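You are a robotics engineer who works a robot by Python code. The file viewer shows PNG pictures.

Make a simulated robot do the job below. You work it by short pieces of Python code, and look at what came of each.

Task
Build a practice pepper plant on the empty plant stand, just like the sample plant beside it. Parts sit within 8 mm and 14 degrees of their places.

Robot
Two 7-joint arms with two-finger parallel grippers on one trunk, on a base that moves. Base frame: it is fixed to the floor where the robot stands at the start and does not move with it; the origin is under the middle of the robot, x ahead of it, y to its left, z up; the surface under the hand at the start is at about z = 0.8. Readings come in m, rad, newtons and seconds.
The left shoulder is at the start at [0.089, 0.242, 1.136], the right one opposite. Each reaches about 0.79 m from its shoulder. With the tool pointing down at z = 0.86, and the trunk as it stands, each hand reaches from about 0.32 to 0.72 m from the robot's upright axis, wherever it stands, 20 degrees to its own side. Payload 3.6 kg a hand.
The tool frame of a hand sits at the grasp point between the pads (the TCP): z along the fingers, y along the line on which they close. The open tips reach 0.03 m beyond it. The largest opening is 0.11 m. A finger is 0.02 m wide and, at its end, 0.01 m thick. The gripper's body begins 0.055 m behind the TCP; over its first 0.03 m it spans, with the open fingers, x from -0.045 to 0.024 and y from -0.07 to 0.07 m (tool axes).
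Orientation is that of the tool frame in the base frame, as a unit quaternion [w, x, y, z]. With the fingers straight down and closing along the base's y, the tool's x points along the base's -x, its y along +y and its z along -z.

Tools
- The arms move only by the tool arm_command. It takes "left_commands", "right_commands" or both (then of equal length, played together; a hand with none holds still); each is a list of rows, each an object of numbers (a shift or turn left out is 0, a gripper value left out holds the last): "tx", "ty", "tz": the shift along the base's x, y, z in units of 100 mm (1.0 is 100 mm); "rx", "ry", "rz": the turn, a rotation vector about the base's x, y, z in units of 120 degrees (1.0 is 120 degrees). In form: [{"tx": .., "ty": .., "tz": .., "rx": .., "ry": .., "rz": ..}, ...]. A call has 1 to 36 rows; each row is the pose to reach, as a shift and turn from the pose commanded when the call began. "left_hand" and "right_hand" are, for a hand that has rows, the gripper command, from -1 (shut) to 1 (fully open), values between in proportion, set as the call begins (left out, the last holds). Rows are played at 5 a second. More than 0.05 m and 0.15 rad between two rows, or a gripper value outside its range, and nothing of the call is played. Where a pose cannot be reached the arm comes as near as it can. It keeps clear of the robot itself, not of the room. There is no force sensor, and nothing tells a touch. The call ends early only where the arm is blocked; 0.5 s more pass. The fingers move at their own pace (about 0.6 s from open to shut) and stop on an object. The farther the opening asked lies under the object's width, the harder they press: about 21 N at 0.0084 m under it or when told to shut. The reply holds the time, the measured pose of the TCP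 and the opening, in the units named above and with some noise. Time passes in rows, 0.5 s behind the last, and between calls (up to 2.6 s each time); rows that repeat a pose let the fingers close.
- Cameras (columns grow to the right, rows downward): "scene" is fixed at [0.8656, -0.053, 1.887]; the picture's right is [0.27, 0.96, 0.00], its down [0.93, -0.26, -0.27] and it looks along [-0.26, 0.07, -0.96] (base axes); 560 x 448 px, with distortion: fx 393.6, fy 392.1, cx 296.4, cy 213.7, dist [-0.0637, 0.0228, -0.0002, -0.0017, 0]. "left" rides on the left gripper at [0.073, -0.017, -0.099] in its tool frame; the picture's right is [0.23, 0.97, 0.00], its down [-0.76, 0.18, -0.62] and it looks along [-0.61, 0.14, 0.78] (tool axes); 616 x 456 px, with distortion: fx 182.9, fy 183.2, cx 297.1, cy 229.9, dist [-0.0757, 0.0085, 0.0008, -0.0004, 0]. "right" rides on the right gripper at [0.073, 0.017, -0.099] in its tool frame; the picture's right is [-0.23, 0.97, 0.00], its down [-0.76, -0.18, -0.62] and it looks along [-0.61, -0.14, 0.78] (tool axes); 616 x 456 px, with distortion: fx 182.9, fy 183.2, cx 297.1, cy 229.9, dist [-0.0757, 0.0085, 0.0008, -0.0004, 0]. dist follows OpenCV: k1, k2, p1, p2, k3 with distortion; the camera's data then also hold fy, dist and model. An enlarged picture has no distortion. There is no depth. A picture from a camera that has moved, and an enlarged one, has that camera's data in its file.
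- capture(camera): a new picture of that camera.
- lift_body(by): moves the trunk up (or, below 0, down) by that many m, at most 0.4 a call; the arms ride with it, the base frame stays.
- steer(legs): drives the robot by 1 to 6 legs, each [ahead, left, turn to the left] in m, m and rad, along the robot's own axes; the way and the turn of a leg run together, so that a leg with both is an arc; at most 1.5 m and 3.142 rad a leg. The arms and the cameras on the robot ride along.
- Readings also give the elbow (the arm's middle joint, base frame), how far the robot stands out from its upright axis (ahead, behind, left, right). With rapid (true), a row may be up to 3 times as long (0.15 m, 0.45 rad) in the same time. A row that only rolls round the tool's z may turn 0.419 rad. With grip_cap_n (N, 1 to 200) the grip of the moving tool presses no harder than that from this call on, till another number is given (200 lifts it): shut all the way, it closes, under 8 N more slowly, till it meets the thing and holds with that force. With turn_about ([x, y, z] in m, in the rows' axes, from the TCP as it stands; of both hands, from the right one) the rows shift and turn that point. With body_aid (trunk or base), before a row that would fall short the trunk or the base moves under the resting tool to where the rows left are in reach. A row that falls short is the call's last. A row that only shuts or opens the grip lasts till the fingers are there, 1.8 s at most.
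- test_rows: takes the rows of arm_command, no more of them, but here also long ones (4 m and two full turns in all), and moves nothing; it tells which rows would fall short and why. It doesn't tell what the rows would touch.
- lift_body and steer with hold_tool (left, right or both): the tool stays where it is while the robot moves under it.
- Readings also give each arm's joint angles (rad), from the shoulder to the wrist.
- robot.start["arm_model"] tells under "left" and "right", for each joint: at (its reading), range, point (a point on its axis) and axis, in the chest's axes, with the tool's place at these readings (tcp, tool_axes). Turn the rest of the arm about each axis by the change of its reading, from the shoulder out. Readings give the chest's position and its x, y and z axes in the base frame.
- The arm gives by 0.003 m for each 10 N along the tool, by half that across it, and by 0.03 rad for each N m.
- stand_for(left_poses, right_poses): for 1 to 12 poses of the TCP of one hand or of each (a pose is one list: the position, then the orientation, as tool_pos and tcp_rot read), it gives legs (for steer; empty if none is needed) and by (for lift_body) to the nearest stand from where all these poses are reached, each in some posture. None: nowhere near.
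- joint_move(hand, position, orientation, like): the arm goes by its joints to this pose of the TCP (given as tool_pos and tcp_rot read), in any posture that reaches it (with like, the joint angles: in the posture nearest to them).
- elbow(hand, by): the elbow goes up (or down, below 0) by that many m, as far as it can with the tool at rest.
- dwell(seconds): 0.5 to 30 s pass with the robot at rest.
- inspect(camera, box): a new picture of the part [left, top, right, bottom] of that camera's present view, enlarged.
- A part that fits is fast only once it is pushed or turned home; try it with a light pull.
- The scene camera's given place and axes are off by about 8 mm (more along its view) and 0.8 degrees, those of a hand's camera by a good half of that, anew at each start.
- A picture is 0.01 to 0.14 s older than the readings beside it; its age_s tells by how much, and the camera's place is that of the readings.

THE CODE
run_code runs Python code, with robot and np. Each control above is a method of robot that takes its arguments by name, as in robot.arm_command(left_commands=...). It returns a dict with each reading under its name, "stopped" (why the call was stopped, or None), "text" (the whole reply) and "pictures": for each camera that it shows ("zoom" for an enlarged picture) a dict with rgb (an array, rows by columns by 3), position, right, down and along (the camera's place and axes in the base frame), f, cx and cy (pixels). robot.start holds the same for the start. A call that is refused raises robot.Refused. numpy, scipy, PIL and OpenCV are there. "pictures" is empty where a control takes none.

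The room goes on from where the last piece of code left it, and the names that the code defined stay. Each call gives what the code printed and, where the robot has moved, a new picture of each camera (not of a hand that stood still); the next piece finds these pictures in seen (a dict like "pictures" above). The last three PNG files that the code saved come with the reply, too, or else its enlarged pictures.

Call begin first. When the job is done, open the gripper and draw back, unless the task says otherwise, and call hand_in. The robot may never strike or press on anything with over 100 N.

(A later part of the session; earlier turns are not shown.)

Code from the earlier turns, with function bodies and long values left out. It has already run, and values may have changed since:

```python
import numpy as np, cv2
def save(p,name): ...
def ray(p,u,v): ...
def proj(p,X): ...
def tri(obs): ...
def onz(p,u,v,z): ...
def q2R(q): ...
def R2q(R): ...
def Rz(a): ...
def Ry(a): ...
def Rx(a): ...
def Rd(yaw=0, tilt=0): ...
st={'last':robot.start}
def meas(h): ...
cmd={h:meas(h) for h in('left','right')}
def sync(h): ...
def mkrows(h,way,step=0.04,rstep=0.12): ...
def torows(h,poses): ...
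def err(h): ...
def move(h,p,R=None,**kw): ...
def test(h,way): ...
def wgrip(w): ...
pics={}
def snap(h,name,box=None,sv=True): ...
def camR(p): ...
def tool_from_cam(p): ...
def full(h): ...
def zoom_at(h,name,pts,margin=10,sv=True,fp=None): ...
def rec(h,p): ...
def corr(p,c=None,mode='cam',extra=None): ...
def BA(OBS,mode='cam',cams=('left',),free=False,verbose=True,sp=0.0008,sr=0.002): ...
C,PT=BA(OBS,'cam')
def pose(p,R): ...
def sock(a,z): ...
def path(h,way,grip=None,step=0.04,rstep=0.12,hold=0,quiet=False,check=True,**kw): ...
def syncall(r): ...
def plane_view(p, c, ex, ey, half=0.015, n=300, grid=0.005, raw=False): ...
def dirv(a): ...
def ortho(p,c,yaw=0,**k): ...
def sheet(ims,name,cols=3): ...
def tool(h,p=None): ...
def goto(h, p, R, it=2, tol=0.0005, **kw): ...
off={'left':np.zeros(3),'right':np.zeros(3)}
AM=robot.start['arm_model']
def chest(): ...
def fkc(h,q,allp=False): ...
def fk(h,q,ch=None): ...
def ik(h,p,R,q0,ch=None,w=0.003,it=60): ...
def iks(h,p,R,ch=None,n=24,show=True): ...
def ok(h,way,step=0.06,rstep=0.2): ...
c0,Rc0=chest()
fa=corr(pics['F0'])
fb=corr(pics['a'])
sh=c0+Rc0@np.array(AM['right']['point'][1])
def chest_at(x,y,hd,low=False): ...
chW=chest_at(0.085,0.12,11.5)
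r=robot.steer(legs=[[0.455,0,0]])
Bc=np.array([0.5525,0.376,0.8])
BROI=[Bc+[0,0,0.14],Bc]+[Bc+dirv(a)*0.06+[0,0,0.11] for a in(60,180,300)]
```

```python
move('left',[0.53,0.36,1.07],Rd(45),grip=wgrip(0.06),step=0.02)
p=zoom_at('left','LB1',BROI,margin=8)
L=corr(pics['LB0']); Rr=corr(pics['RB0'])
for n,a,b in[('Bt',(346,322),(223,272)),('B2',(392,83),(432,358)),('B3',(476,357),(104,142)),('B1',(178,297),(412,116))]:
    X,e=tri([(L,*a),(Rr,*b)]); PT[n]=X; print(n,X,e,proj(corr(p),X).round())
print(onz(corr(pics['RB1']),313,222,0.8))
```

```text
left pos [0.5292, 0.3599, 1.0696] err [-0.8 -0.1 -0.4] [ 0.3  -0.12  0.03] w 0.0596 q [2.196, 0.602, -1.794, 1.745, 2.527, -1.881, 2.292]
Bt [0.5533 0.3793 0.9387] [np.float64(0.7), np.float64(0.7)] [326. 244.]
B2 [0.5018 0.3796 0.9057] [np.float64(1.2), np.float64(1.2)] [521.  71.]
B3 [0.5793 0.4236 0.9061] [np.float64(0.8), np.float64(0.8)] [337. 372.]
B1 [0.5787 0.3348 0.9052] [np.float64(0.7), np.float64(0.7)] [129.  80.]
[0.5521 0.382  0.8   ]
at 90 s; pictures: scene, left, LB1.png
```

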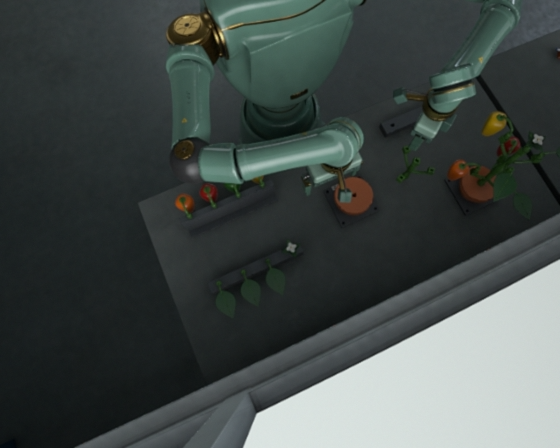

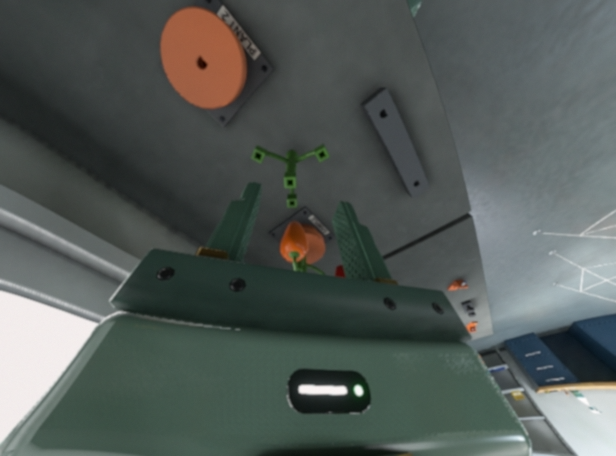

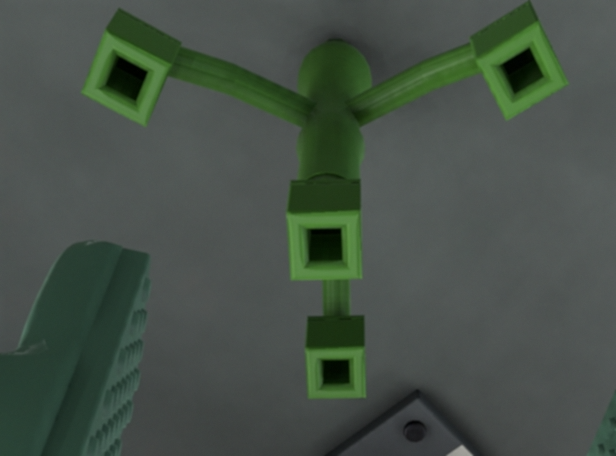

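```python
Bt=PT['Bt']; off['left'][:]=0
move('left',[Bt[0],Bt[1],1.04],Rd(59.7),step=0.01,rstep=0.06)
goto('left',[Bt[0],Bt[1],1.0],Rd(59.7),step=0.005,it=1)
p=zoom_at('left','a',[Bt,Bt+[0,0,0.03]],margin=50)
p=zoom_at('right','b',[Bt+[0,0,.06],Bt-[0,0,0.135]],margin=22)
```

```text
left pos [0.5531, 0.3806, 1.0377] err [-0.2  1.3 -2.3] [0.04 0.16 0.2 ] w 0.0596 q [2.15, 0.602, -1.859, 1.665, 2.45, -1.801, 2.419]
left tool [0.5537 0.3806 1.0011] e [-0.4 -1.3 -1.1] rot [ 0.14  0.14 -0.05] off [2.7 1.1 1.7] meas-tool [ 0.8 -0.4  0.8] w 0.0596
at 94 s; pictures: scene, left, a.png, b.png
```

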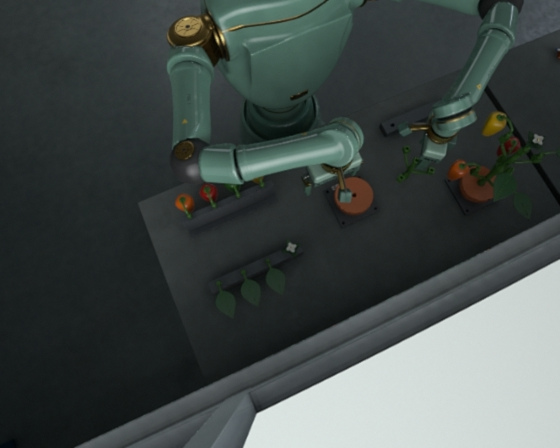

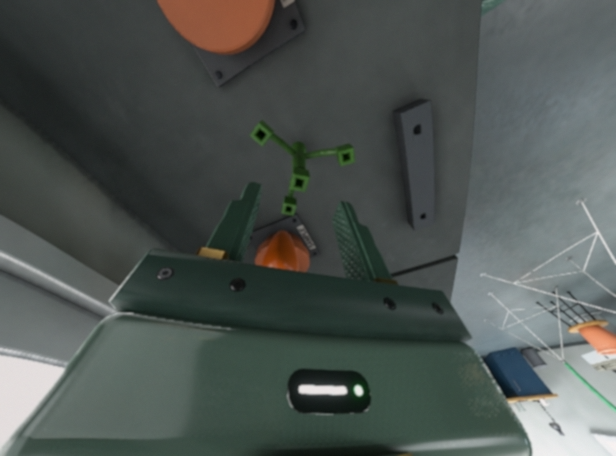

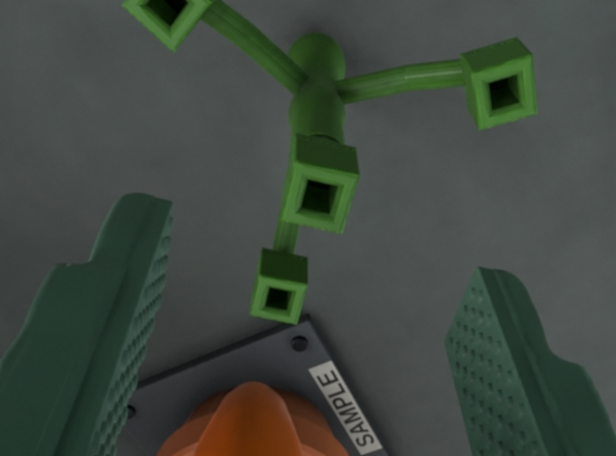

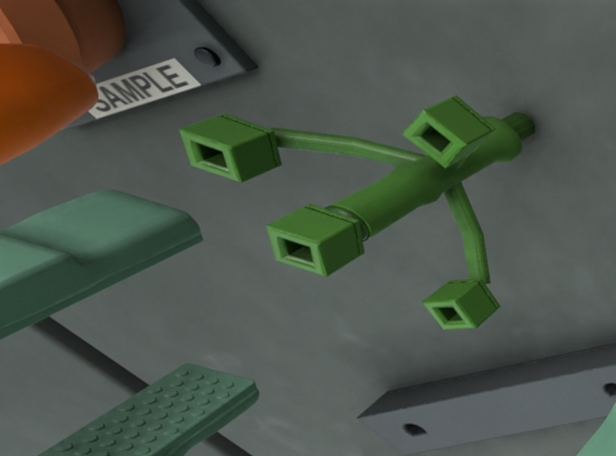

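```python
tp,tR=tool_from_cam(pics['a']); w=st['last']['left_gripper_width']
La=corr(pics['a']); Rb=corr(pics['b'])
for x in(0.01,-0.01):
    for y in(-w/2,w/2):
        X=tp+tR@[x,y,0.03]; print(x,round(y,3),proj(La,X).round(),proj(Rb,X).round())
print('Bt',proj(La,Bt).round(),proj(Rb,Bt).round(), tri([(La,318,198),(Rb,297,252)]))
for a,b in[((477,267),(258,383)),((445,342),(188,364))]:
    X,e=tri([(La,*a),(Rb,*b)]); print((tR.T@(X-tp)*1000).round(1),e)
```

```text
0.01 -0.03 [181. 188.] [219. 239.]
0.01 0.03 [472. 252.] [264. 375.]
-0.01 -0.03 [169. 276.] [134. 213.]
-0.01 0.03 [438. 330.] [194. 356.]
Bt [317. 191.] [299. 251.] (array([0.5532, 0.3809, 0.9385]), [np.float64(0.3), np.float64(0.3)])
[ 9.2 31.2 27.1] [np.float64(0.8), np.float64(0.8)]
[-10.5  31.4  27.3] [np.float64(0.5), np.float64(0.5)]
at 94 s; pictures: none, as the robot has not moved
```

```python
Bt=np.array([0.5533,0.3803,0.9386])
ref=snap('right','ref',[90,150,175,230],sv=False)
def greenmask(im):
    im=im.astype(float); return (im[...,1]>1.35*im[...,2])&(im[...,1]>1.25*im[...,0])&(im[...,1]>30)
m0=greenmask(ref['rgb'])
for z in(0.985,0.972,0.96):
    move('left',np.r_[Bt[:2],z]+off['left'],Rd(59.7),step=0.004)
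    p=snap('right','b',[90,150,175,230]); m=greenmask(p['rgb'])
    iou=(m&m0).sum()/(m|m0).sum(); print(z,iou)
    if iou<0.7: break
print(tool('left')[0])
p=zoom_at('left','a',[Bt],margin=60)
```

```text
left pos [0.5549, 0.3817, 0.9873] err [-1.1  0.3  0.6] [0.2  0.11 0.14] w 0.0596 q [2.047, 0.614, -1.857, 1.693, 2.318, -1.721, 2.409]
0.985 0.9847641958602716
left pos [0.5534, 0.3813, 0.9737] err [-2.6 -0.1  0. ] [0.2  0.11 0.14] w 0.0596 q [2.021, 0.614, -1.861, 1.698, 2.285, -1.696, 2.405]
0.972 0.9481304800618134
left pos [0.5544, 0.3816, 0.9601] err [-1.6  0.2 -1.6] [0.04 0.16 0.14] w 0.0596 q [1.995, 0.616, -1.866, 1.698, 2.251, -1.676, 2.398]
0.96 0.8953805484448459
[0.55324539 0.38106776 0.95969404]
at 97 s; pictures: scene, left, b.png, a.png
```

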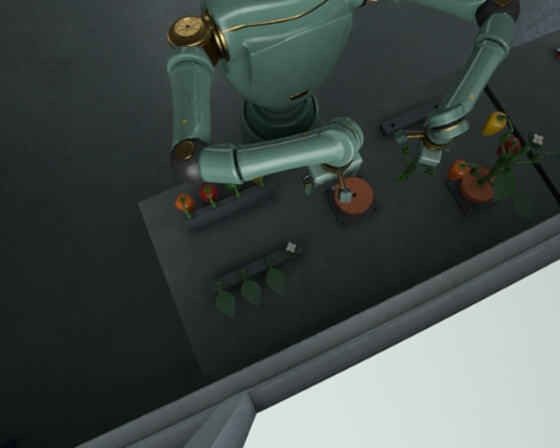

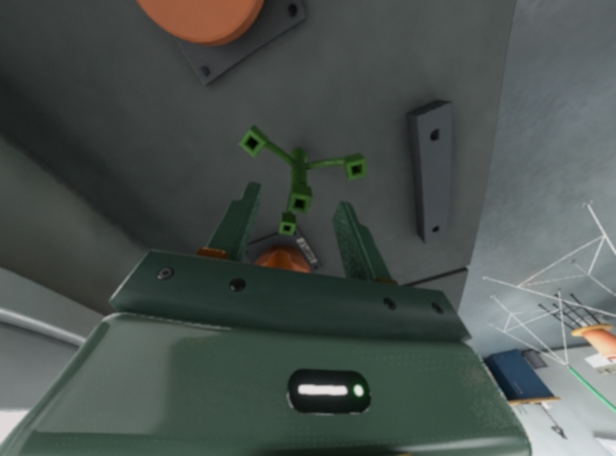

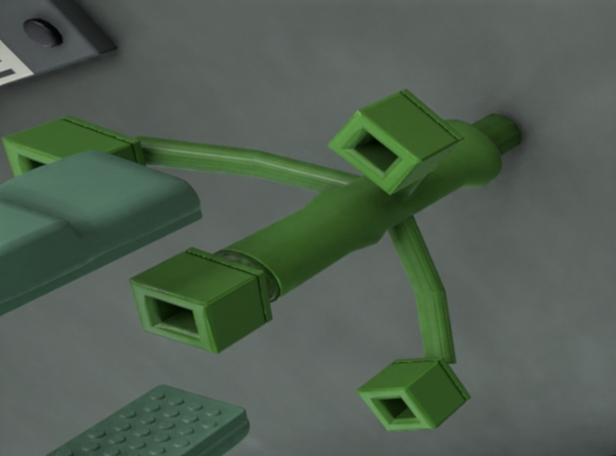

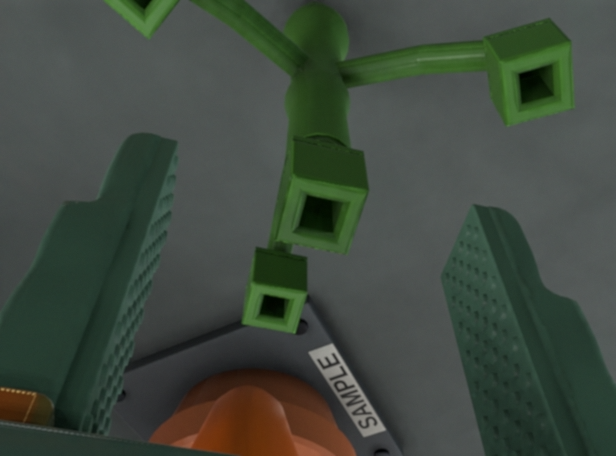

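```python
def grip(h,w,n=3,**kw):
    g=-1 if w is None else wgrip(w)
    r=path(h,[cmd[h]],grip=g,hold=n-1,quiet=True,check=False,**kw); print('width',r[h+'_gripper_width']); return r
move('left',np.r_[Bt[:2],0.948]+off['left'],Rd(59.7),step=0.004)
grip('left',0.028)
print(tool('left')[0])
p=zoom_at('left','a',[Bt],margin=40)
p=snap('right','b',[90,150,175,230])
tp,tR=tool_from_cam(pics['a'])
sheet([ortho(pics['a'],Bt,59.7,half=0.025,n=450)],'c.png',1)
```

```text
left pos [0.5542, 0.3806, 0.95] err [-1.8 -0.8  0.3] [0.2  0.11 0.14] w 0.0596 q [1.97, 0.616, -1.869, 1.7, 2.218, -1.653, 2.395]
width 0.0278
[0.55360274 0.38078872 0.9484502 ]
at 99 s; pictures: scene, left, a.png, b.png, c.png
```

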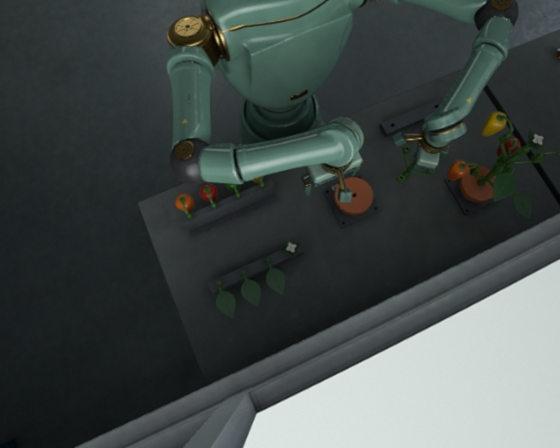

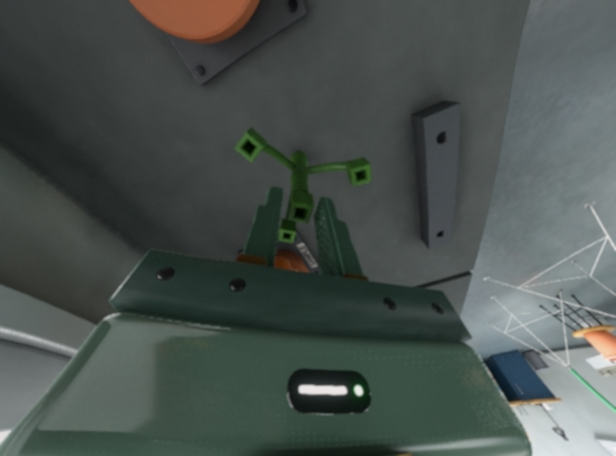

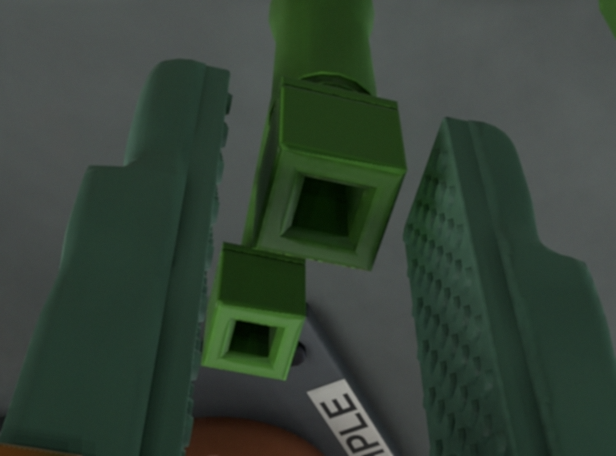

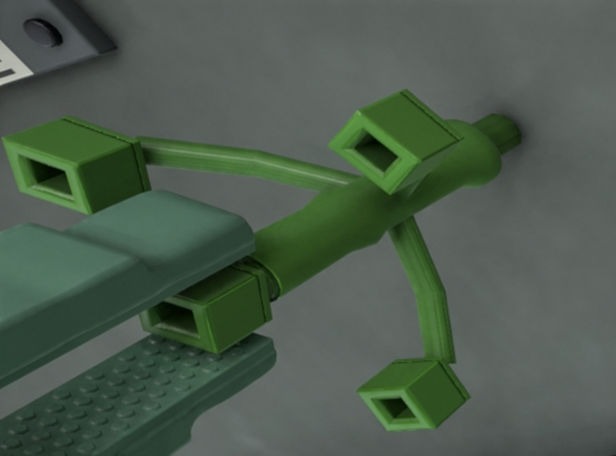

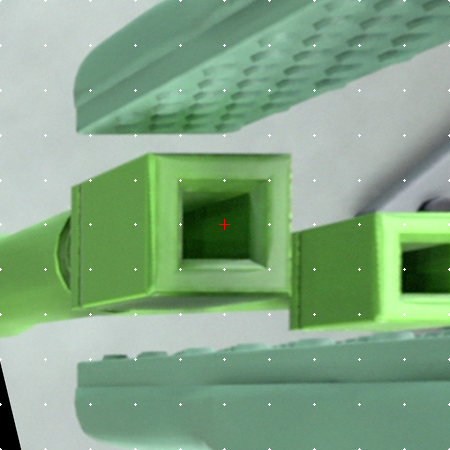

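```python
grip('left',0.019); grip('left',None,n=4)
gB=full('left'); tp,tR=tool_from_cam(gB); print(tp)
p=snap('right','b',[90,150,175,230])
move('left',np.r_[Bt[:2],1.0]+off['left'],Rd(59.7),step=0.01)
move('left',[0.47,0.33,1.08],Rd(40),step=0.02)
p=snap('left','a',[220,110,390,260])
tp2,tR2=tool('left')
p=zoom_at('right','c',[tp2,tp2-[0,0,0.15]],margin=35)
```

```text
width 0.0187
width 0.0158
[0.55433237 0.38074138 0.94914978]
left pos [0.5543, 0.3818, 0.9999] err [-1.7  0.4 -1.8] [0.04 0.16 0.14] w 0.0157 q [2.079, 0.613, -1.857, 1.688, 2.358, -1.745, 2.41]
left pos [0.4686, 0.3301, 1.0787] err [-1.4  0.1 -1.3] [ 0.29 -0.14  0.13] w 0.0157 q [2.288, 0.634, -1.773, 1.981, 2.581, -1.841, 2.381]
at 105 s; pictures: scene, left, b.png, a.png, c.png
```

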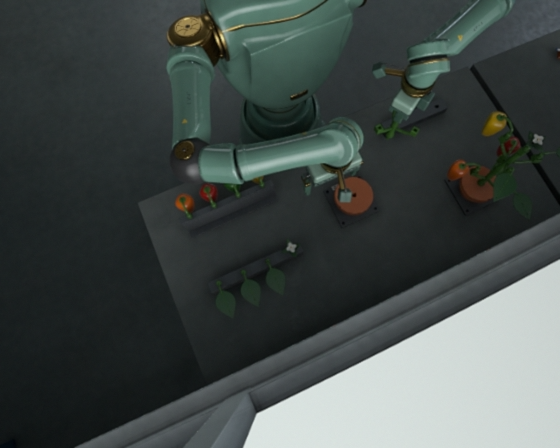

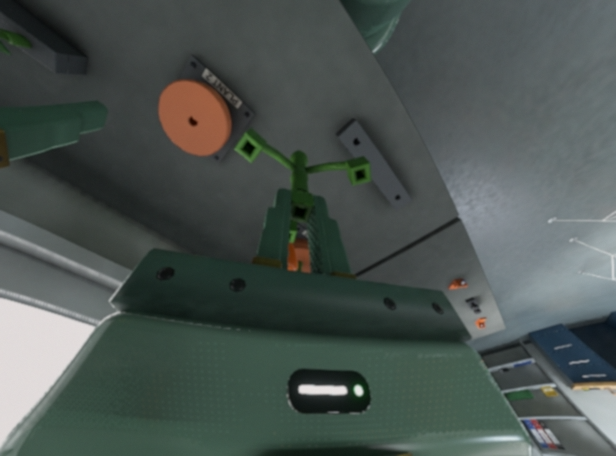

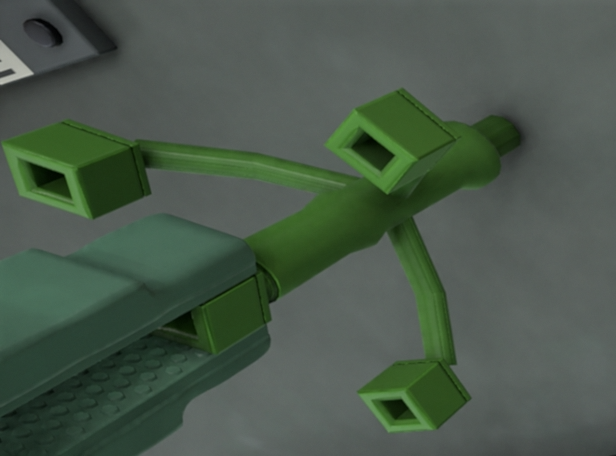

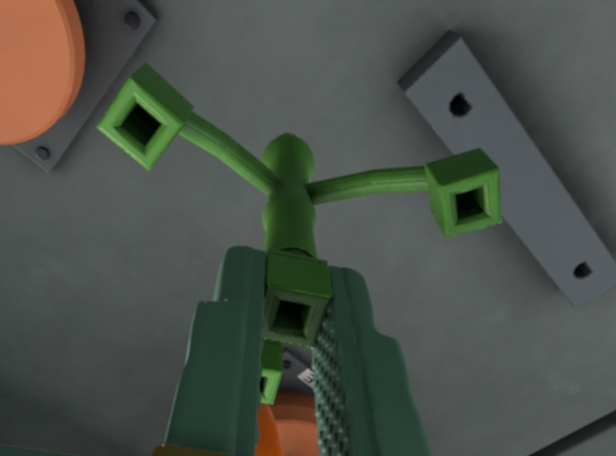

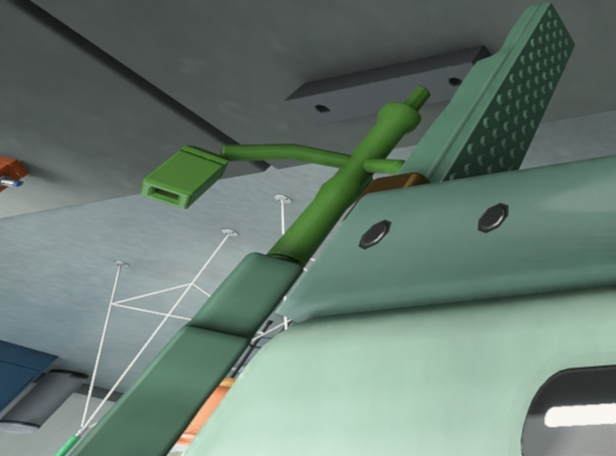

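```python
def base(): return np.array(st['last']['robot x, y, heading'],float)
def drive(x,y,hd=None,**kw):
    b=base(); d=Rz(-np.degrees(b[2]))[:2,:2]@(np.array([x,y])-b[:2])
    legs=[]
    if np.linalg.norm(d)>0.002: legs.append([float(d[0]),float(d[1]),0.0])
    if hd is not None: legs.append([0.0,0.0,float(np.radians(hd)-b[2])])
    r=robot.steer(legs=legs,**kw); syncall(r)
    print('base',r['robot x, y, heading'],'stopped',r['stopped'],'stands out',r['stands out']); return r
move('right',[0.58,-0.04,1.12],Rd(-171.5))
move('left',[0.50,0.30,1.10],Rd(11),step=0.02)
drive(-0.36,0.03)
drive(-0.36,-0.30,-45)
print(st['last']['text'])
```

```text
right pos [0.5816, -0.0403, 1.1173] err [ 1.6 -0.3 -2.7] [0.11 0.01 0.1 ] w 0.11 q [2.14, 0.885, -1.529, 1.824, -2.089, 2.307, 0.183]
left pos [0.4998, 0.2995, 1.098] err [-0.2 -0.5 -2. ] [ 0.24 -0.09 -0.1 ] w 0.0157 q [2.175, 0.51, -1.627, 1.81, 2.62, -1.998, 1.96]
base [-0.35, 0.0318, 0.197] stopped None stands out [0.567, 0.312, 0.428, 0.531]
base [-0.3589, -0.2962, -0.793] stopped None stands out [0.567, 0.319, 0.428, 0.53]
t: 115.7
left_tool_pos: [0.028, -0.5482, 1.0973]
left_tcp_rot: [0.001, 0.388, 0.922, 0.0]
left_gripper_width: 0.0157
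left_joint angles: [2.176, 0.51, -1.627, 1.81, 2.62, -1.998, 1.962]
left_elbow: [0.1461, -0.2875, 1.2636]
right_tool_pos: [-0.209, -0.8045, 1.1195]
right_tcp_rot: [0.0, 0.914, -0.406, 0.001]
right_gripper_width: 0.11
right_joint angles: [2.129, 0.883, -1.531, 1.824, -2.093, 2.3, 0.188]
right_elbow: [-0.4868, -0.8286, 1.2249]
trunk travel left (down, up): [-0.262, 0.501]
robot x, y, heading: [-0.3589, -0.2962, -0.793]
stands out: [0.567, 0.319, 0.428, 0.53]
chest position: [-0.3112, -0.3439, 1.1487]
chest axes: [[0.6884, -0.7016, -0.184], [0.7138, 0.7004, -0.0003], [0.1291, -0.1312, 0.9829]]
at 116 s; pictures: scene, right, left
```

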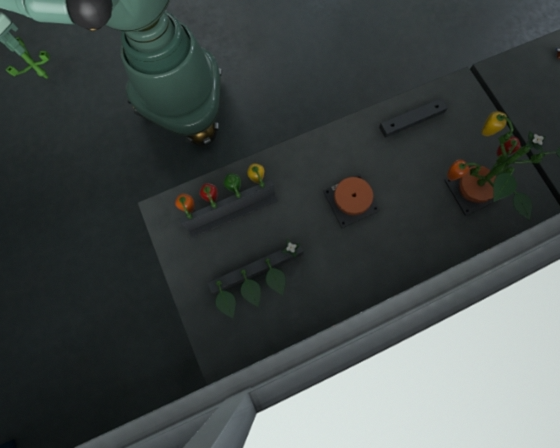

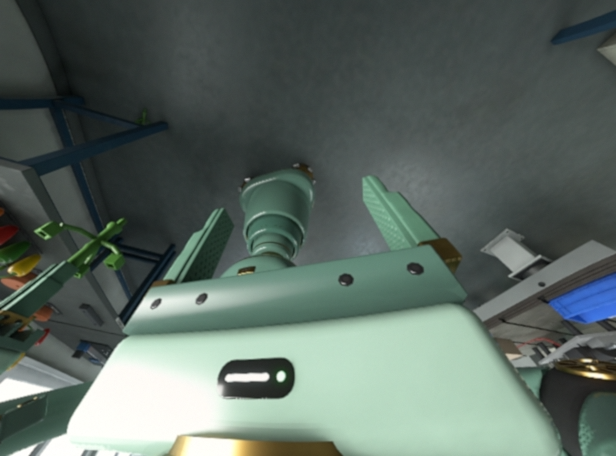

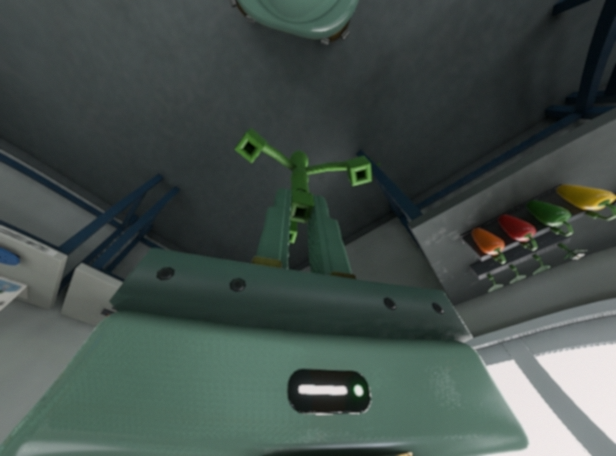

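```python
f=corr(full('left')); g=corr(full('right'))
print('bench legs',onz(f,160,177,0),onz(f,176,189,0),'bench corner',onz(f,66,258,0.8),onz(g,555,40,0),onz(g,600,45,0.8),'own leg',onz(f,362,153,0),'corner',onz(f,409,224,0.8))
print('other',onz(g,490,250,0),onz(g,616,240,0.8),onz(g,480,310,0.8))
b=base(); chL=chest_at(b[0],b[1],np.degrees(b[2]),low=True)
shL=chL[0]+chL[1]@np.array(AM['left']['point'][1]); shR=chL[0]+chL[1]@np.array(AM['right']['point'][1]); print(shL,shR)
TB=0.149
for tip,til in[([0.31,0,0.03],22),([0.31,0,0.03],30),([0.28,0,0.14],25),([0.30,0,0.35],25)]:
    R=Rd(0,til); P=np.r_[shL[:2],0]+tip-TB*R[:,2]; print(tip,til,P.round(3))
    iks('left',P,R,chL,n=16)
```

```text
bench legs [-0.1424 -1.5924  0.    ] [-0.0169 -1.5737  0.    ] bench corner [-0.1045 -1.4691  0.8   ] [-1.1982 -1.7479  0.    ] [-0.6044 -1.2044  0.8   ] own leg [ 0.4709 -0.339   0.    ] corner [ 0.3847 -0.4067  0.8   ]
other [-2.4904 -0.743   0.    ] [-1.3806 -1.1024  0.8   ] [-1.4127 -0.5712  0.8   ]
[-0.04421338 -0.271264    0.87894282] [-0.38861732 -0.61047115  0.87894282]
[0.31, 0, 0.03] 22 [ 0.21  -0.271  0.168]
  q [ 0.41  0.51 -0.61  0.91  0.02 -0.55  1.75] margin 0.87 elbow [ 0.05 -0.17  0.6 ]
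  q [ 0.74 -0.2   1.48  0.91  0.21 -0.5  -0.67] margin 0.2 elbow [-0.02 -0.34  0.57]
[0.31, 0, 0.03] 30 [ 0.191 -0.271  0.159]
  q [ 0.33  0.31 -0.29  0.83 -0.57 -0.47  1.91] margin 0.71 elbow [-0.01 -0.19  0.58]
  q [ 0.63 -0.21  1.35  0.83  0.72 -0.29 -1.12] margin 0.19 elbow [-0.05 -0.32  0.57]
  q [ 0.71 -0.22  1.55  0.83 -2.53  0.35  1.62] margin 0.18 elbow [-0.04 -0.34  0.57]
  q [ 0.33  0.3  -0.27  0.83  2.33  0.46 -1.48] margin 0.53 elbow [-0.01 -0.19  0.58]
[0.28, 0, 0.14] 25 [ 0.173 -0.271  0.275]
  q [ 0.05  0.68 -0.44  1.64  0.1  -1.    1.92] margin 0.88 elbow [ 0.02 -0.07  0.65]
  q [ 0.14  0.79 -0.63  1.64  2.7   1.03 -1.59] margin 0.16 elbow [ 0.06 -0.07  0.66]
[0.3, 0, 0.35] 25 [ 0.193 -0.271  0.485]
  q [ 0.74  1.54 -1.3   2.4   0.55 -1.39  2.6 ] margin 0.11 elbow [ 0.19 -0.06  0.84]
  q [ 1.86 -0.32  2.45  2.4   0.24 -1.48 -1.32] margin 0.08 elbow [ 0.1  -0.53  0.78]
  q [-0.27  0.5   0.26  2.4   0.65 -1.64  1.52] margin 0.11 elbow [-0.06 -0.04  0.67]
  q [ 1.84 -0.34  2.43  2.4   2.53  1.49  0.99] margin 0.06 elbow [ 0.09 -0.53  0.78]
at 116 s; pictures: none, as the robot has not moved
```

```python
def jmove(h,P,R,like=None):
    a=dict(hand=h,position=[float(x) for x in P],orientation=R2q(R))
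    if like is not None: a['like']=[float(x) for x in like]
    r=robot.joint_move(**a); syncall(r); cmd[h]=(np.array(P,float),R)
    print(h,'jm',r[h+'_tool_pos'],'err',*err(h),'q',r[h+'_joint angles'],'w',r[h+'_gripper_width'],'stopped',r['stopped']); 
    if np.linalg.norm(err(h)[0])>8: print(r['text']); sync(h)
    return r
P=np.array([0.13,-0.29,0.60]); R=Rd(0,25)
s=ik('left',P,R,[0.1,0.7,-0.5,1.5,0.1,-1,1.9]); print(s)
s2=ik('left',P-[0,0,0.26],R,s[0],chL); print(s2)
test('left',[([0.05,-0.50,0.95],Rd(-40,10)),([0.10,-0.40,0.78],Rd(-20,20)),(P,R)])
```

```text
(array([-0.15589432,  0.43821358, -0.23152787,  1.77429945,  0.29172146,
       -1.36859709,  1.62206845]), np.float64(9.058350551153748e-17), np.float64(0.7389705494959853), array([-0.08317811, -0.05079395,  0.86679106]))
(array([-0.19351319,  0.34065933, -0.07392819,  1.97719446,  0.10344934,
       -1.1851344 ,  1.52585951]), np.float64(2.580015228537935e-16), np.float64(0.5360755407045048), array([-0.09462931, -0.07431162,  0.64046265]))
every row is in reach
at 116 s; pictures: scene
```

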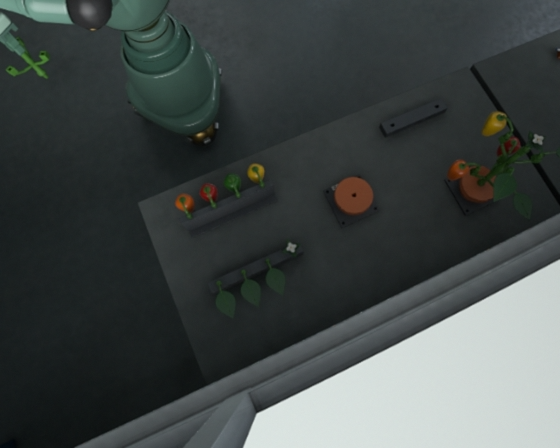

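```python
path('left',[([0.05,-0.50,0.95],Rd(-40,10)),([0.10,-0.40,0.78],Rd(-20,20)),(P,R)],step=0.03)
print(st['last']['left_elbow'])
r=robot.elbow(hand='left',by=-0.2); syncall(r); print(r['left_elbow'],r['left_joint angles'])
r=robot.lift_body(by=-0.262); syncall(r); print(r['text'])
```

```text
left pos [0.1322, -0.2911, 0.601] err [ 2.2 -1.1  1. ] [-0.02  0.04  0.11] w 0.0158 q [0.981, 0.937, -1.984, 1.778, 0.581, -1.276, 2.754]
[0.1395, -0.1207, 0.9936]
[-0.1201, -0.0703, 0.8557] [-0.178, 0.297, -0.094, 1.775, 0.239, -1.351, 1.447]
t: 127.1
left_tool_pos: [0.1307, -0.2902, 0.3399]
left_tcp_rot: [0.217, 0.001, 0.976, 0.0]
left_gripper_width: 0.0157
left_joint angles: [-0.19, 0.314, -0.054, 1.976, 0.106, -1.187, 1.492]
left_elbow: [-0.0999, -0.0794, 0.638]
right_tool_pos: [-0.2084, -0.8034, 0.8565]
right_tcp_rot: [0.0, 0.914, -0.406, 0.002]
right_gripper_width: 0.11
right_joint angles: [2.403, 1.054, -1.25, 2.248, -2.03, 2.454, 0.396]
right_elbow: [-0.4553, -0.9095, 0.94]
trunk travel left (down, up): [0.0, 0.763]
robot x, y, heading: [-0.3589, -0.2962, -0.793]
stands out: [0.566, 0.319, 0.398, 0.566]
chest position: [-0.2295, -0.4297, 0.888]
chest axes: [[0.6009, -0.6115, -0.5147], [0.7133, 0.7009, 0.0], [0.3607, -0.3671, 0.8574]]
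at 127 s; pictures: scene, right, left
```

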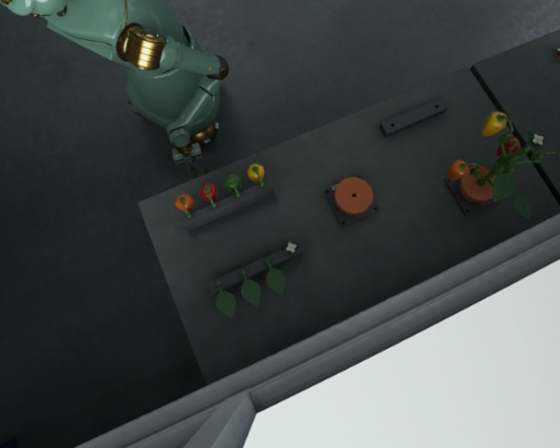

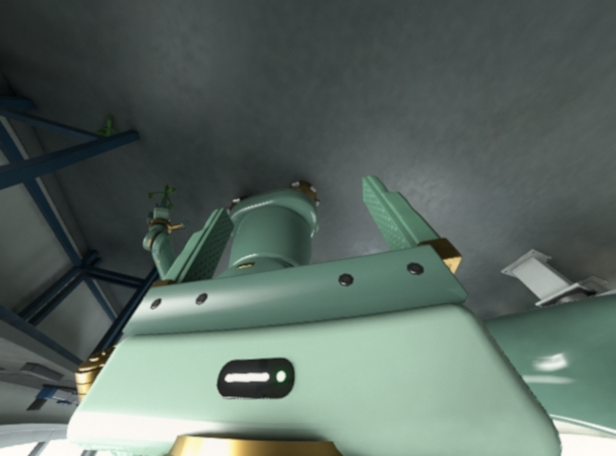

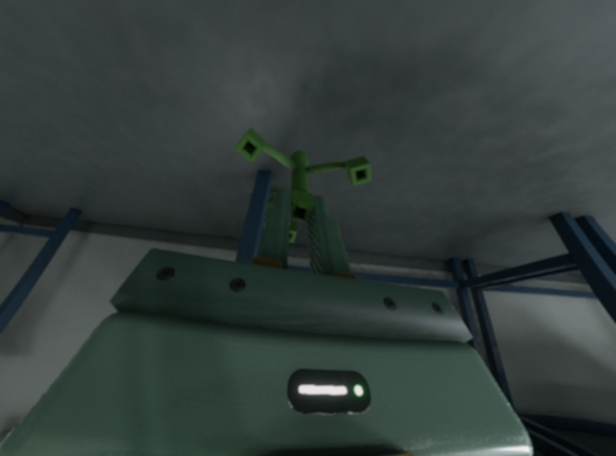

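```python
AROI=[[0.58,-0.27,0.05],[0.6,-0.41,0],[0.54,-0.31,0],[0.63,-0.29,0],[0.59,-0.32,0.1],[0.47,-0.35,0],[0.5,-0.35,0.18]]
drive(-0.16,-0.296)
move('left',[0.33,-0.20,0.34],Rd(0,20))
p=zoom_at('left','F2',AROI,margin=8)
move('left',[0.38,-0.25,0.26],Rd(25,20))
p=zoom_at('left','F3',AROI,margin=8)
print(st['last']['left_elbow'],st['last']['chest position'])
```

```text
base [-0.1555, -0.2984, -0.794] stopped None stands out [0.567, 0.323, 0.398, 0.566]
left pos [0.3299, -0.1984, 0.3368] err [-0.1  1.6 -3.2] [-0.02 -0.28  0.11] w 0.0157 q [-0.401, 0.506, 0.063, 1.953, 0.276, -0.969, 1.449]
left pos [0.3783, -0.2507, 0.2576] err [-1.7 -0.7 -2.4] [0.1  0.21 0.11] w 0.0158 q [0.045, 0.253, 0.084, 1.545, 0.218, -1.122, 1.639]
[0.1319, -0.1306, 0.5986] [-0.028, -0.4292, 0.8887]
at 132 s; pictures: scene, right, left, F2.png, F3.png
```

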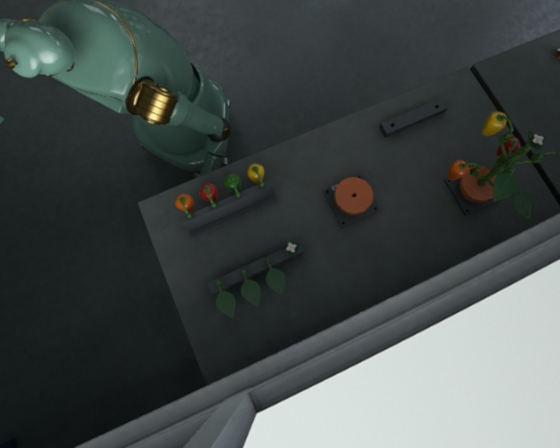

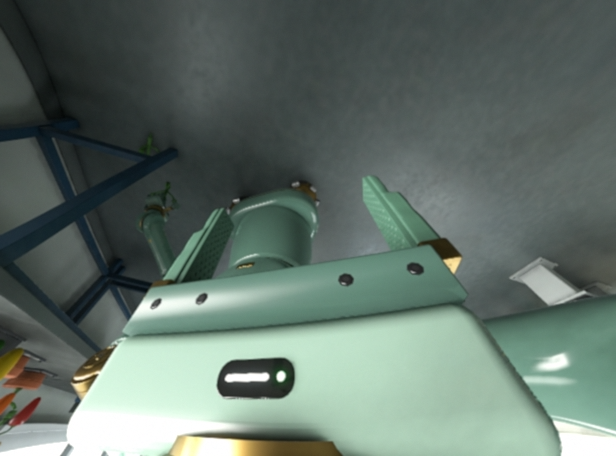

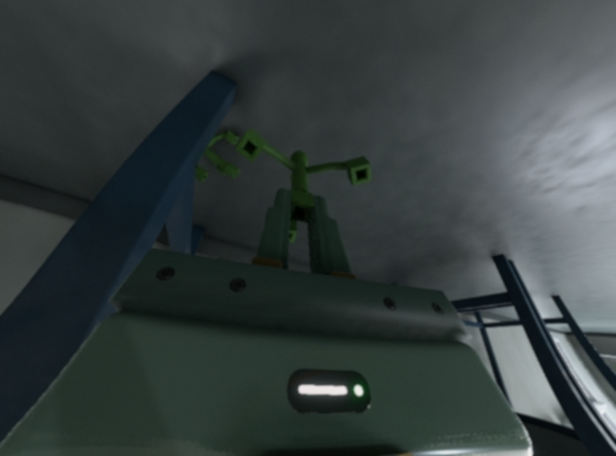

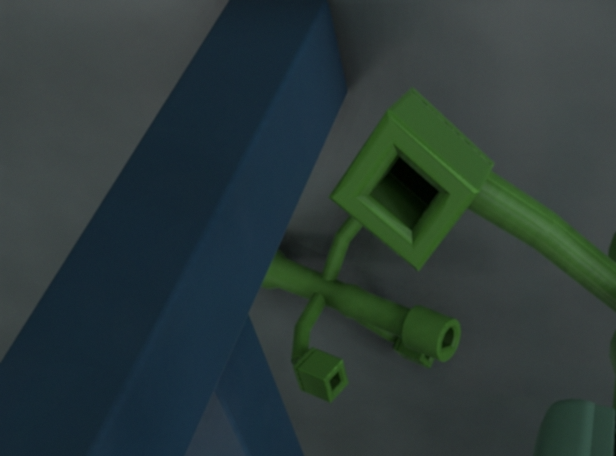

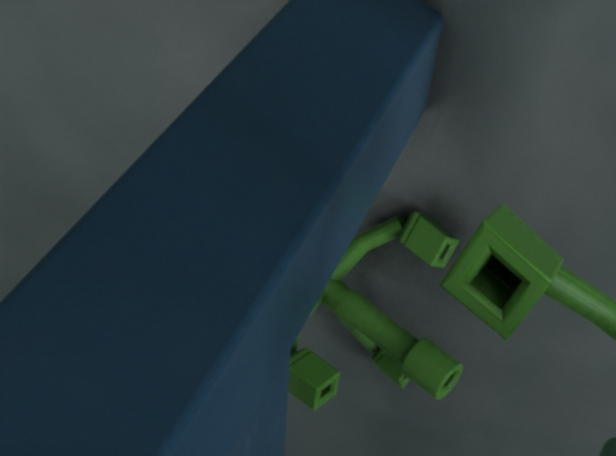

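```python
p=zoom_at('right','F4',AROI,margin=6)
f2,f3,f1=corr(pics['F2']),corr(pics['F3']),corr(pics['F1'])
for n,o in dict(top=[(f2,450,339),(f3,450,380),(f1,325,221)],up=[(f2,336,380),(f3,327,389),(f1,217,261)],s1=[(f3,446,252),(f1,296,130)],s2=[(f2,427,359),(f1,347,249)],legin_back=[(f2,348,91),(f3,427,108),(f1,241,51)],bar=[(f2,248,314),(f1,96,182)]).items():
    print(n,tri(o))
print(onz(f3,443,18,0),onz(f3,427,108,0),onz(f2,348,91,0),onz(f3,446,252,0.012))
```

```text
top (array([ 0.5772, -0.2733,  0.0511]), [np.float64(0.1), np.float64(0.1), np.float64(0.1)])
up (array([ 0.5857, -0.3224,  0.0872]), [np.float64(0.8), np.float64(0.4), np.float64(0.8)])
s1 (array([ 0.5364, -0.3011,  0.0136]), [np.float64(0.3), np.float64(0.3)])
s2 (array([ 0.6282, -0.2903,  0.0153]), [np.float64(2.9), np.float64(2.9)])
legin_back (array([ 0.4905, -0.3333, -0.0032]), [np.float64(1.1), np.float64(1.1), np.float64(0.5)])
bar (array([ 0.4947, -0.3347,  0.1428]), [np.float64(2.2), np.float64(2.2)])
[ 0.4519 -0.3389  0.    ] [ 0.4875 -0.3326  0.    ] [ 0.4893 -0.3334  0.    ] [ 0.538  -0.3011  0.012 ]
at 132 s; pictures: F4.png
```

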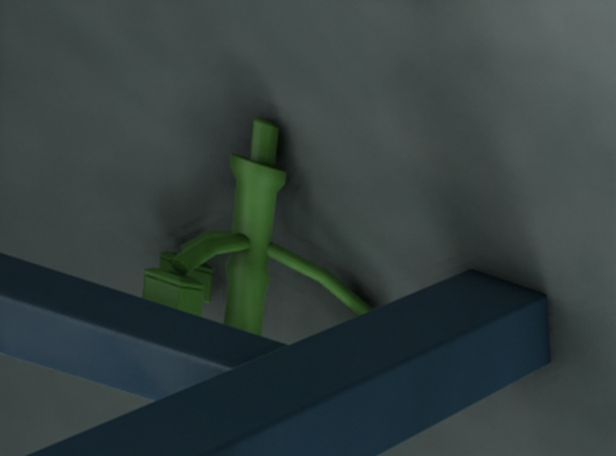

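```python
print('peg',onz(corr(pics['F4']),264,120,0.005))
move('left',[0.33,-0.20,0.27],Rd(-25,20))
drive(-0.06,-0.245)
def shoulder(h):
    c,Rc=chest(); return c+Rc@np.array(AM[h]['point'][1])
print(shoulder('left'),st['last']['left_elbow'])
p=snap('scene','a',[90,60,290,220])
```

```text
peg [ 0.5911 -0.3957  0.005 ]
left pos [0.3285, -0.1992, 0.2691] err [-1.5  0.8 -0.9] [-0.04 -0.29  0.25] w 0.0158 q [-0.246, 0.66, -0.197, 1.614, 0.122, -0.552, 1.173]
base [-0.0624, -0.2442, -0.795] stopped None stands out [0.567, 0.32, 0.498, 0.566]
[ 0.25054979 -0.21708702  0.87923244] [0.2724, 0.0226, 0.6823]
at 135 s; pictures: scene, right, left, a.png
```

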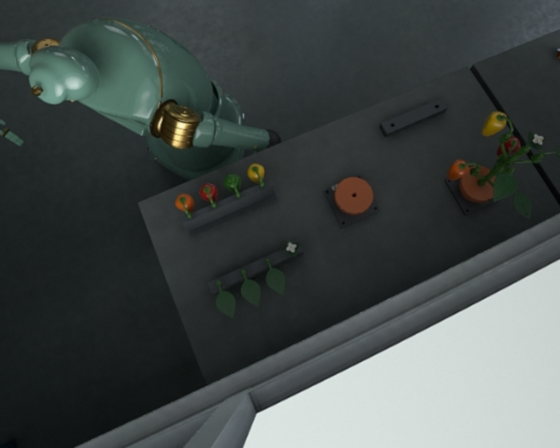

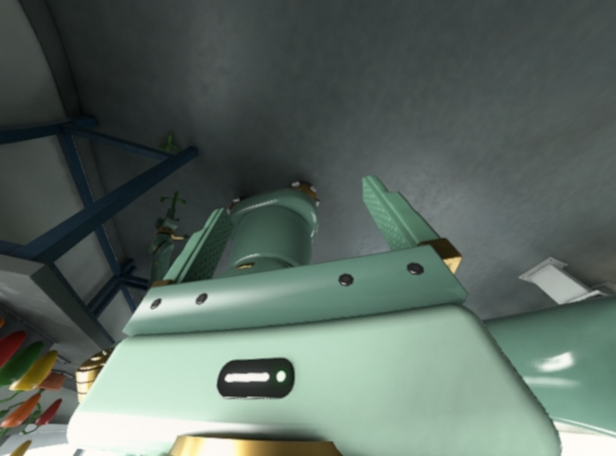

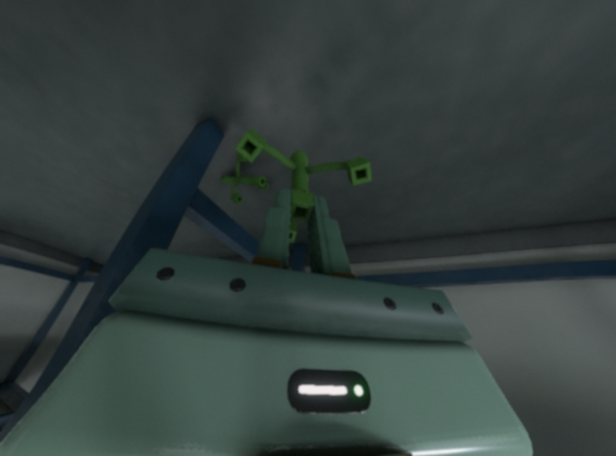

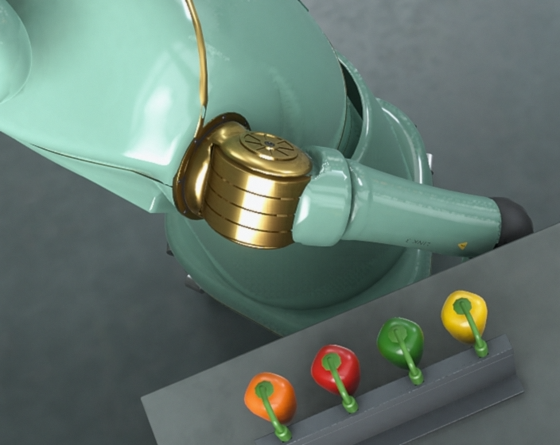

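```python
def armpts(h,q):
    c,Rc=chest(); p,R,P,A=fkc(h,q,True); W=c+P@Rc.T
    return W,c+Rc@p,Rc@R
def clear(h,q=None):
    q=st['last'][h+'_joint angles'] if q is None else q
    W,p,R=armpts(h,q); best=9
    for a,b in((W[1],W[3]),(W[3],W[5])):
        for t in np.linspace(0,1,30):
            X=a+(b-a)*t; inn=((X[0]-(0.344-0.156*X[1]))*0.988)
            for ins,z0,z1 in((0,0.76,0.80),(0.035,0.68,0.76)):
                dx=max(0,ins-inn); dz=max(0,z0-X[2],X[2]-z1); best=min(best,np.hypot(dx,dz)-0.048)
    return round(best,3),W[3].round(3)
def elb(h,by):
    c=cmd[h]; r=robot.elbow(hand=h,by=by); st['last']=r; return r
print(clear('left'))
elb('left',-0.2); print(clear('left'),err('left'))
def tipmove(tip,R,**k):
    move('left',np.array(tip)-TB*R[:,2],R,**k); print('  clear',clear('left'))
tipmove([0.50,-0.23,0.07],Rd(-20,23),step=0.02)
elb('left',-0.2); print(clear('left'),err('left'))
```

```text
(np.float64(0.039), array([0.272, 0.025, 0.682]))
(np.float64(0.099), array([ 0.128, -0.101,  0.615])) (array([-0.5, -0.1,  0.2]), array([ 0.02, -0.  , -0.11]))
left pos [0.4453, -0.2098, 0.2086] err [0.  0.3 1.4] [ 0.49  0.07 -0.24] w 0.0158 q [0.126, -0.096, 0.534, 1.307, 0.454, -0.604, -0.141]
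  clear (np.float64(0.095), array([ 0.167, -0.156,  0.584]))
(np.float64(0.094), array([ 0.167, -0.156,  0.584])) (array([0.2, 0.2, 1.2]), array([ 0.49,  0.07, -0.24]))
at 140 s; pictures: scene, left
```

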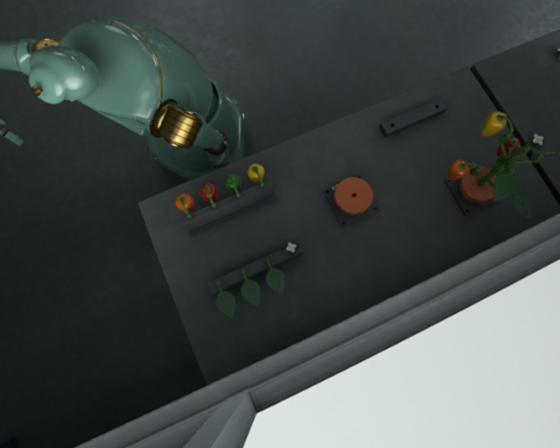

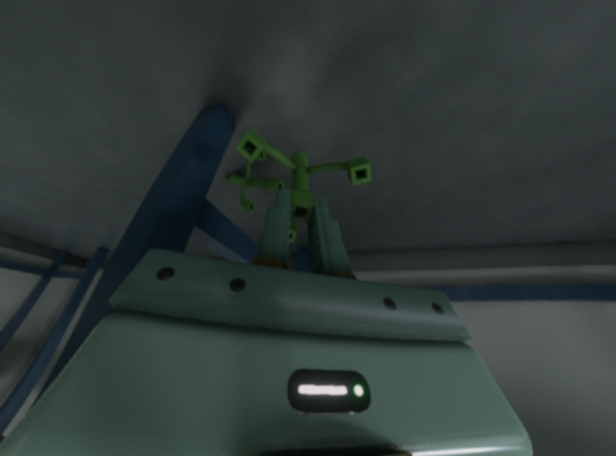

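```python
b=base(); drive(b[0]+0.04,b[1]); print(shoulder('left'),clear('left'))
tipmove([0.575,-0.235,0.06],Rd(-20,23),step=0.015)
tipmove([0.612,-0.245,0.04],Rd(-20,23),step=0.015)
p=zoom_at('left','a',AROI[:5]+[[0.62,-0.22,0.03]],margin=15)
p=zoom_at('right','b',AROI[:5]+[[0.62,-0.22,0.03]],margin=10)
```

```text
base [-0.0231, -0.244, -0.792] stopped None stands out [0.567, 0.315, 0.436, 0.566]
[ 0.29013322 -0.21678889  0.88031661] (np.float64(0.055), array([ 0.208, -0.155,  0.584]))
left pos [0.5205, -0.2167, 0.1983] err [ 0.2 -1.6  1.1] [-0.06  0.16 -0.35] w 0.0158 q [0.225, -0.017, 0.524, 1.176, 0.48, -0.595, -0.143]
  clear (np.float64(0.048), array([ 0.246, -0.159,  0.576]))
left pos [0.5569, -0.2251, 0.1758] err [-0.4 -0.  -1.4] [-0.09  0.17 -0.24] w 0.0158 q [0.372, 0.079, 0.49, 0.925, 0.497, -0.504, -0.185]
  clear (np.float64(0.033), array([ 0.299, -0.171,  0.57 ]))
at 144 s; pictures: scene, right, left, a.png, b.png
```

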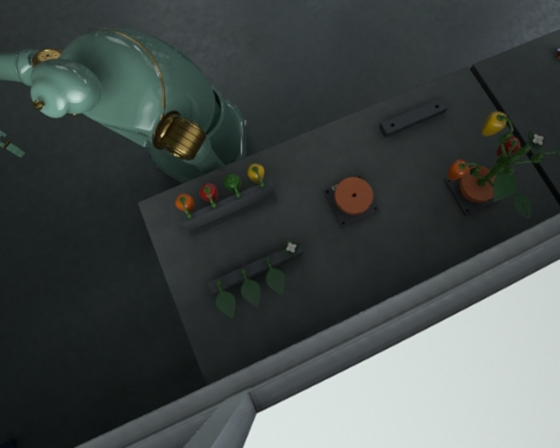

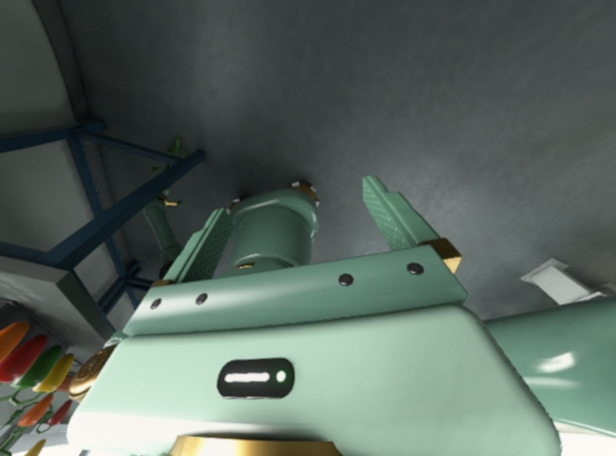

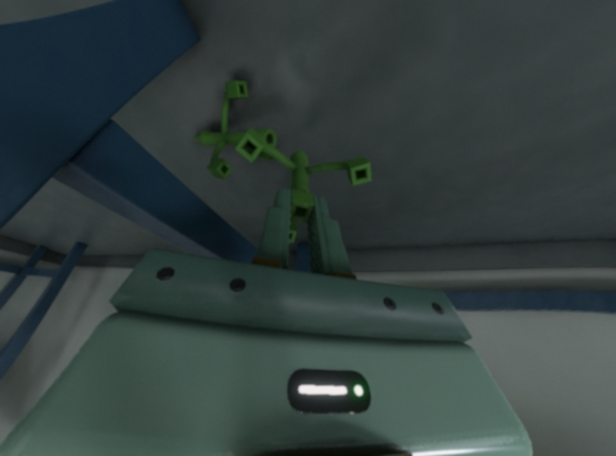

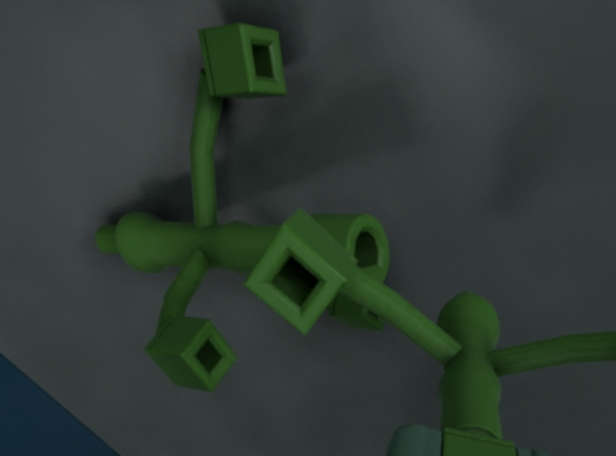

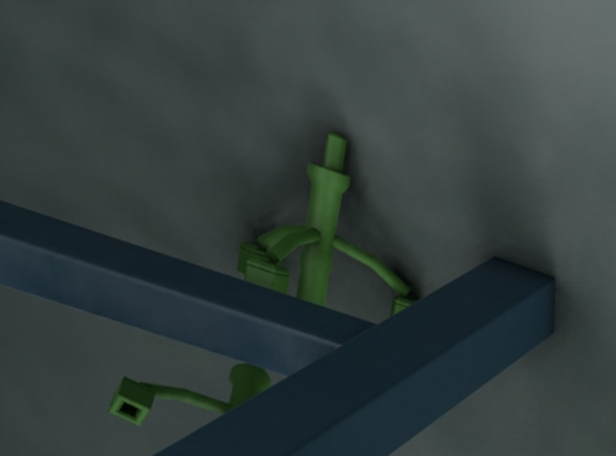

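```python
tipmove([0.613,-0.255,0.033],Rd(-35,26),step=0.01,rstep=0.06)
tipmove([0.612,-0.295,0.030],Rd(-35,26),step=0.006)
p=zoom_at('left','a',AROI[:5]+[[0.62,-0.25,0.03]],margin=15)
p=zoom_at('right','b',AROI[:5]+[[0.62,-0.25,0.03]],margin=10)
```

```text
left pos [0.56, -0.2188, 0.1677] err [ 0.5 -1.3  0.8] [-0.01  0.2   0.11] w 0.0158 q [0.358, 0.295, 0.089, 0.756, 1.079, -0.293, -0.649]
  clear (np.float64(0.013), array([ 0.339, -0.134,  0.582]))
left pos [0.5584, -0.2584, 0.1623] err [-0.1 -0.9 -1.6] [0.08 0.18 0.24] w 0.0158 q [0.422, 0.213, 0.161, 0.74, 0.843, -0.314, -0.524]
  clear (np.float64(0.017), array([ 0.335, -0.162,  0.575]))
at 147 s; pictures: scene, left, a.png, b.png
```

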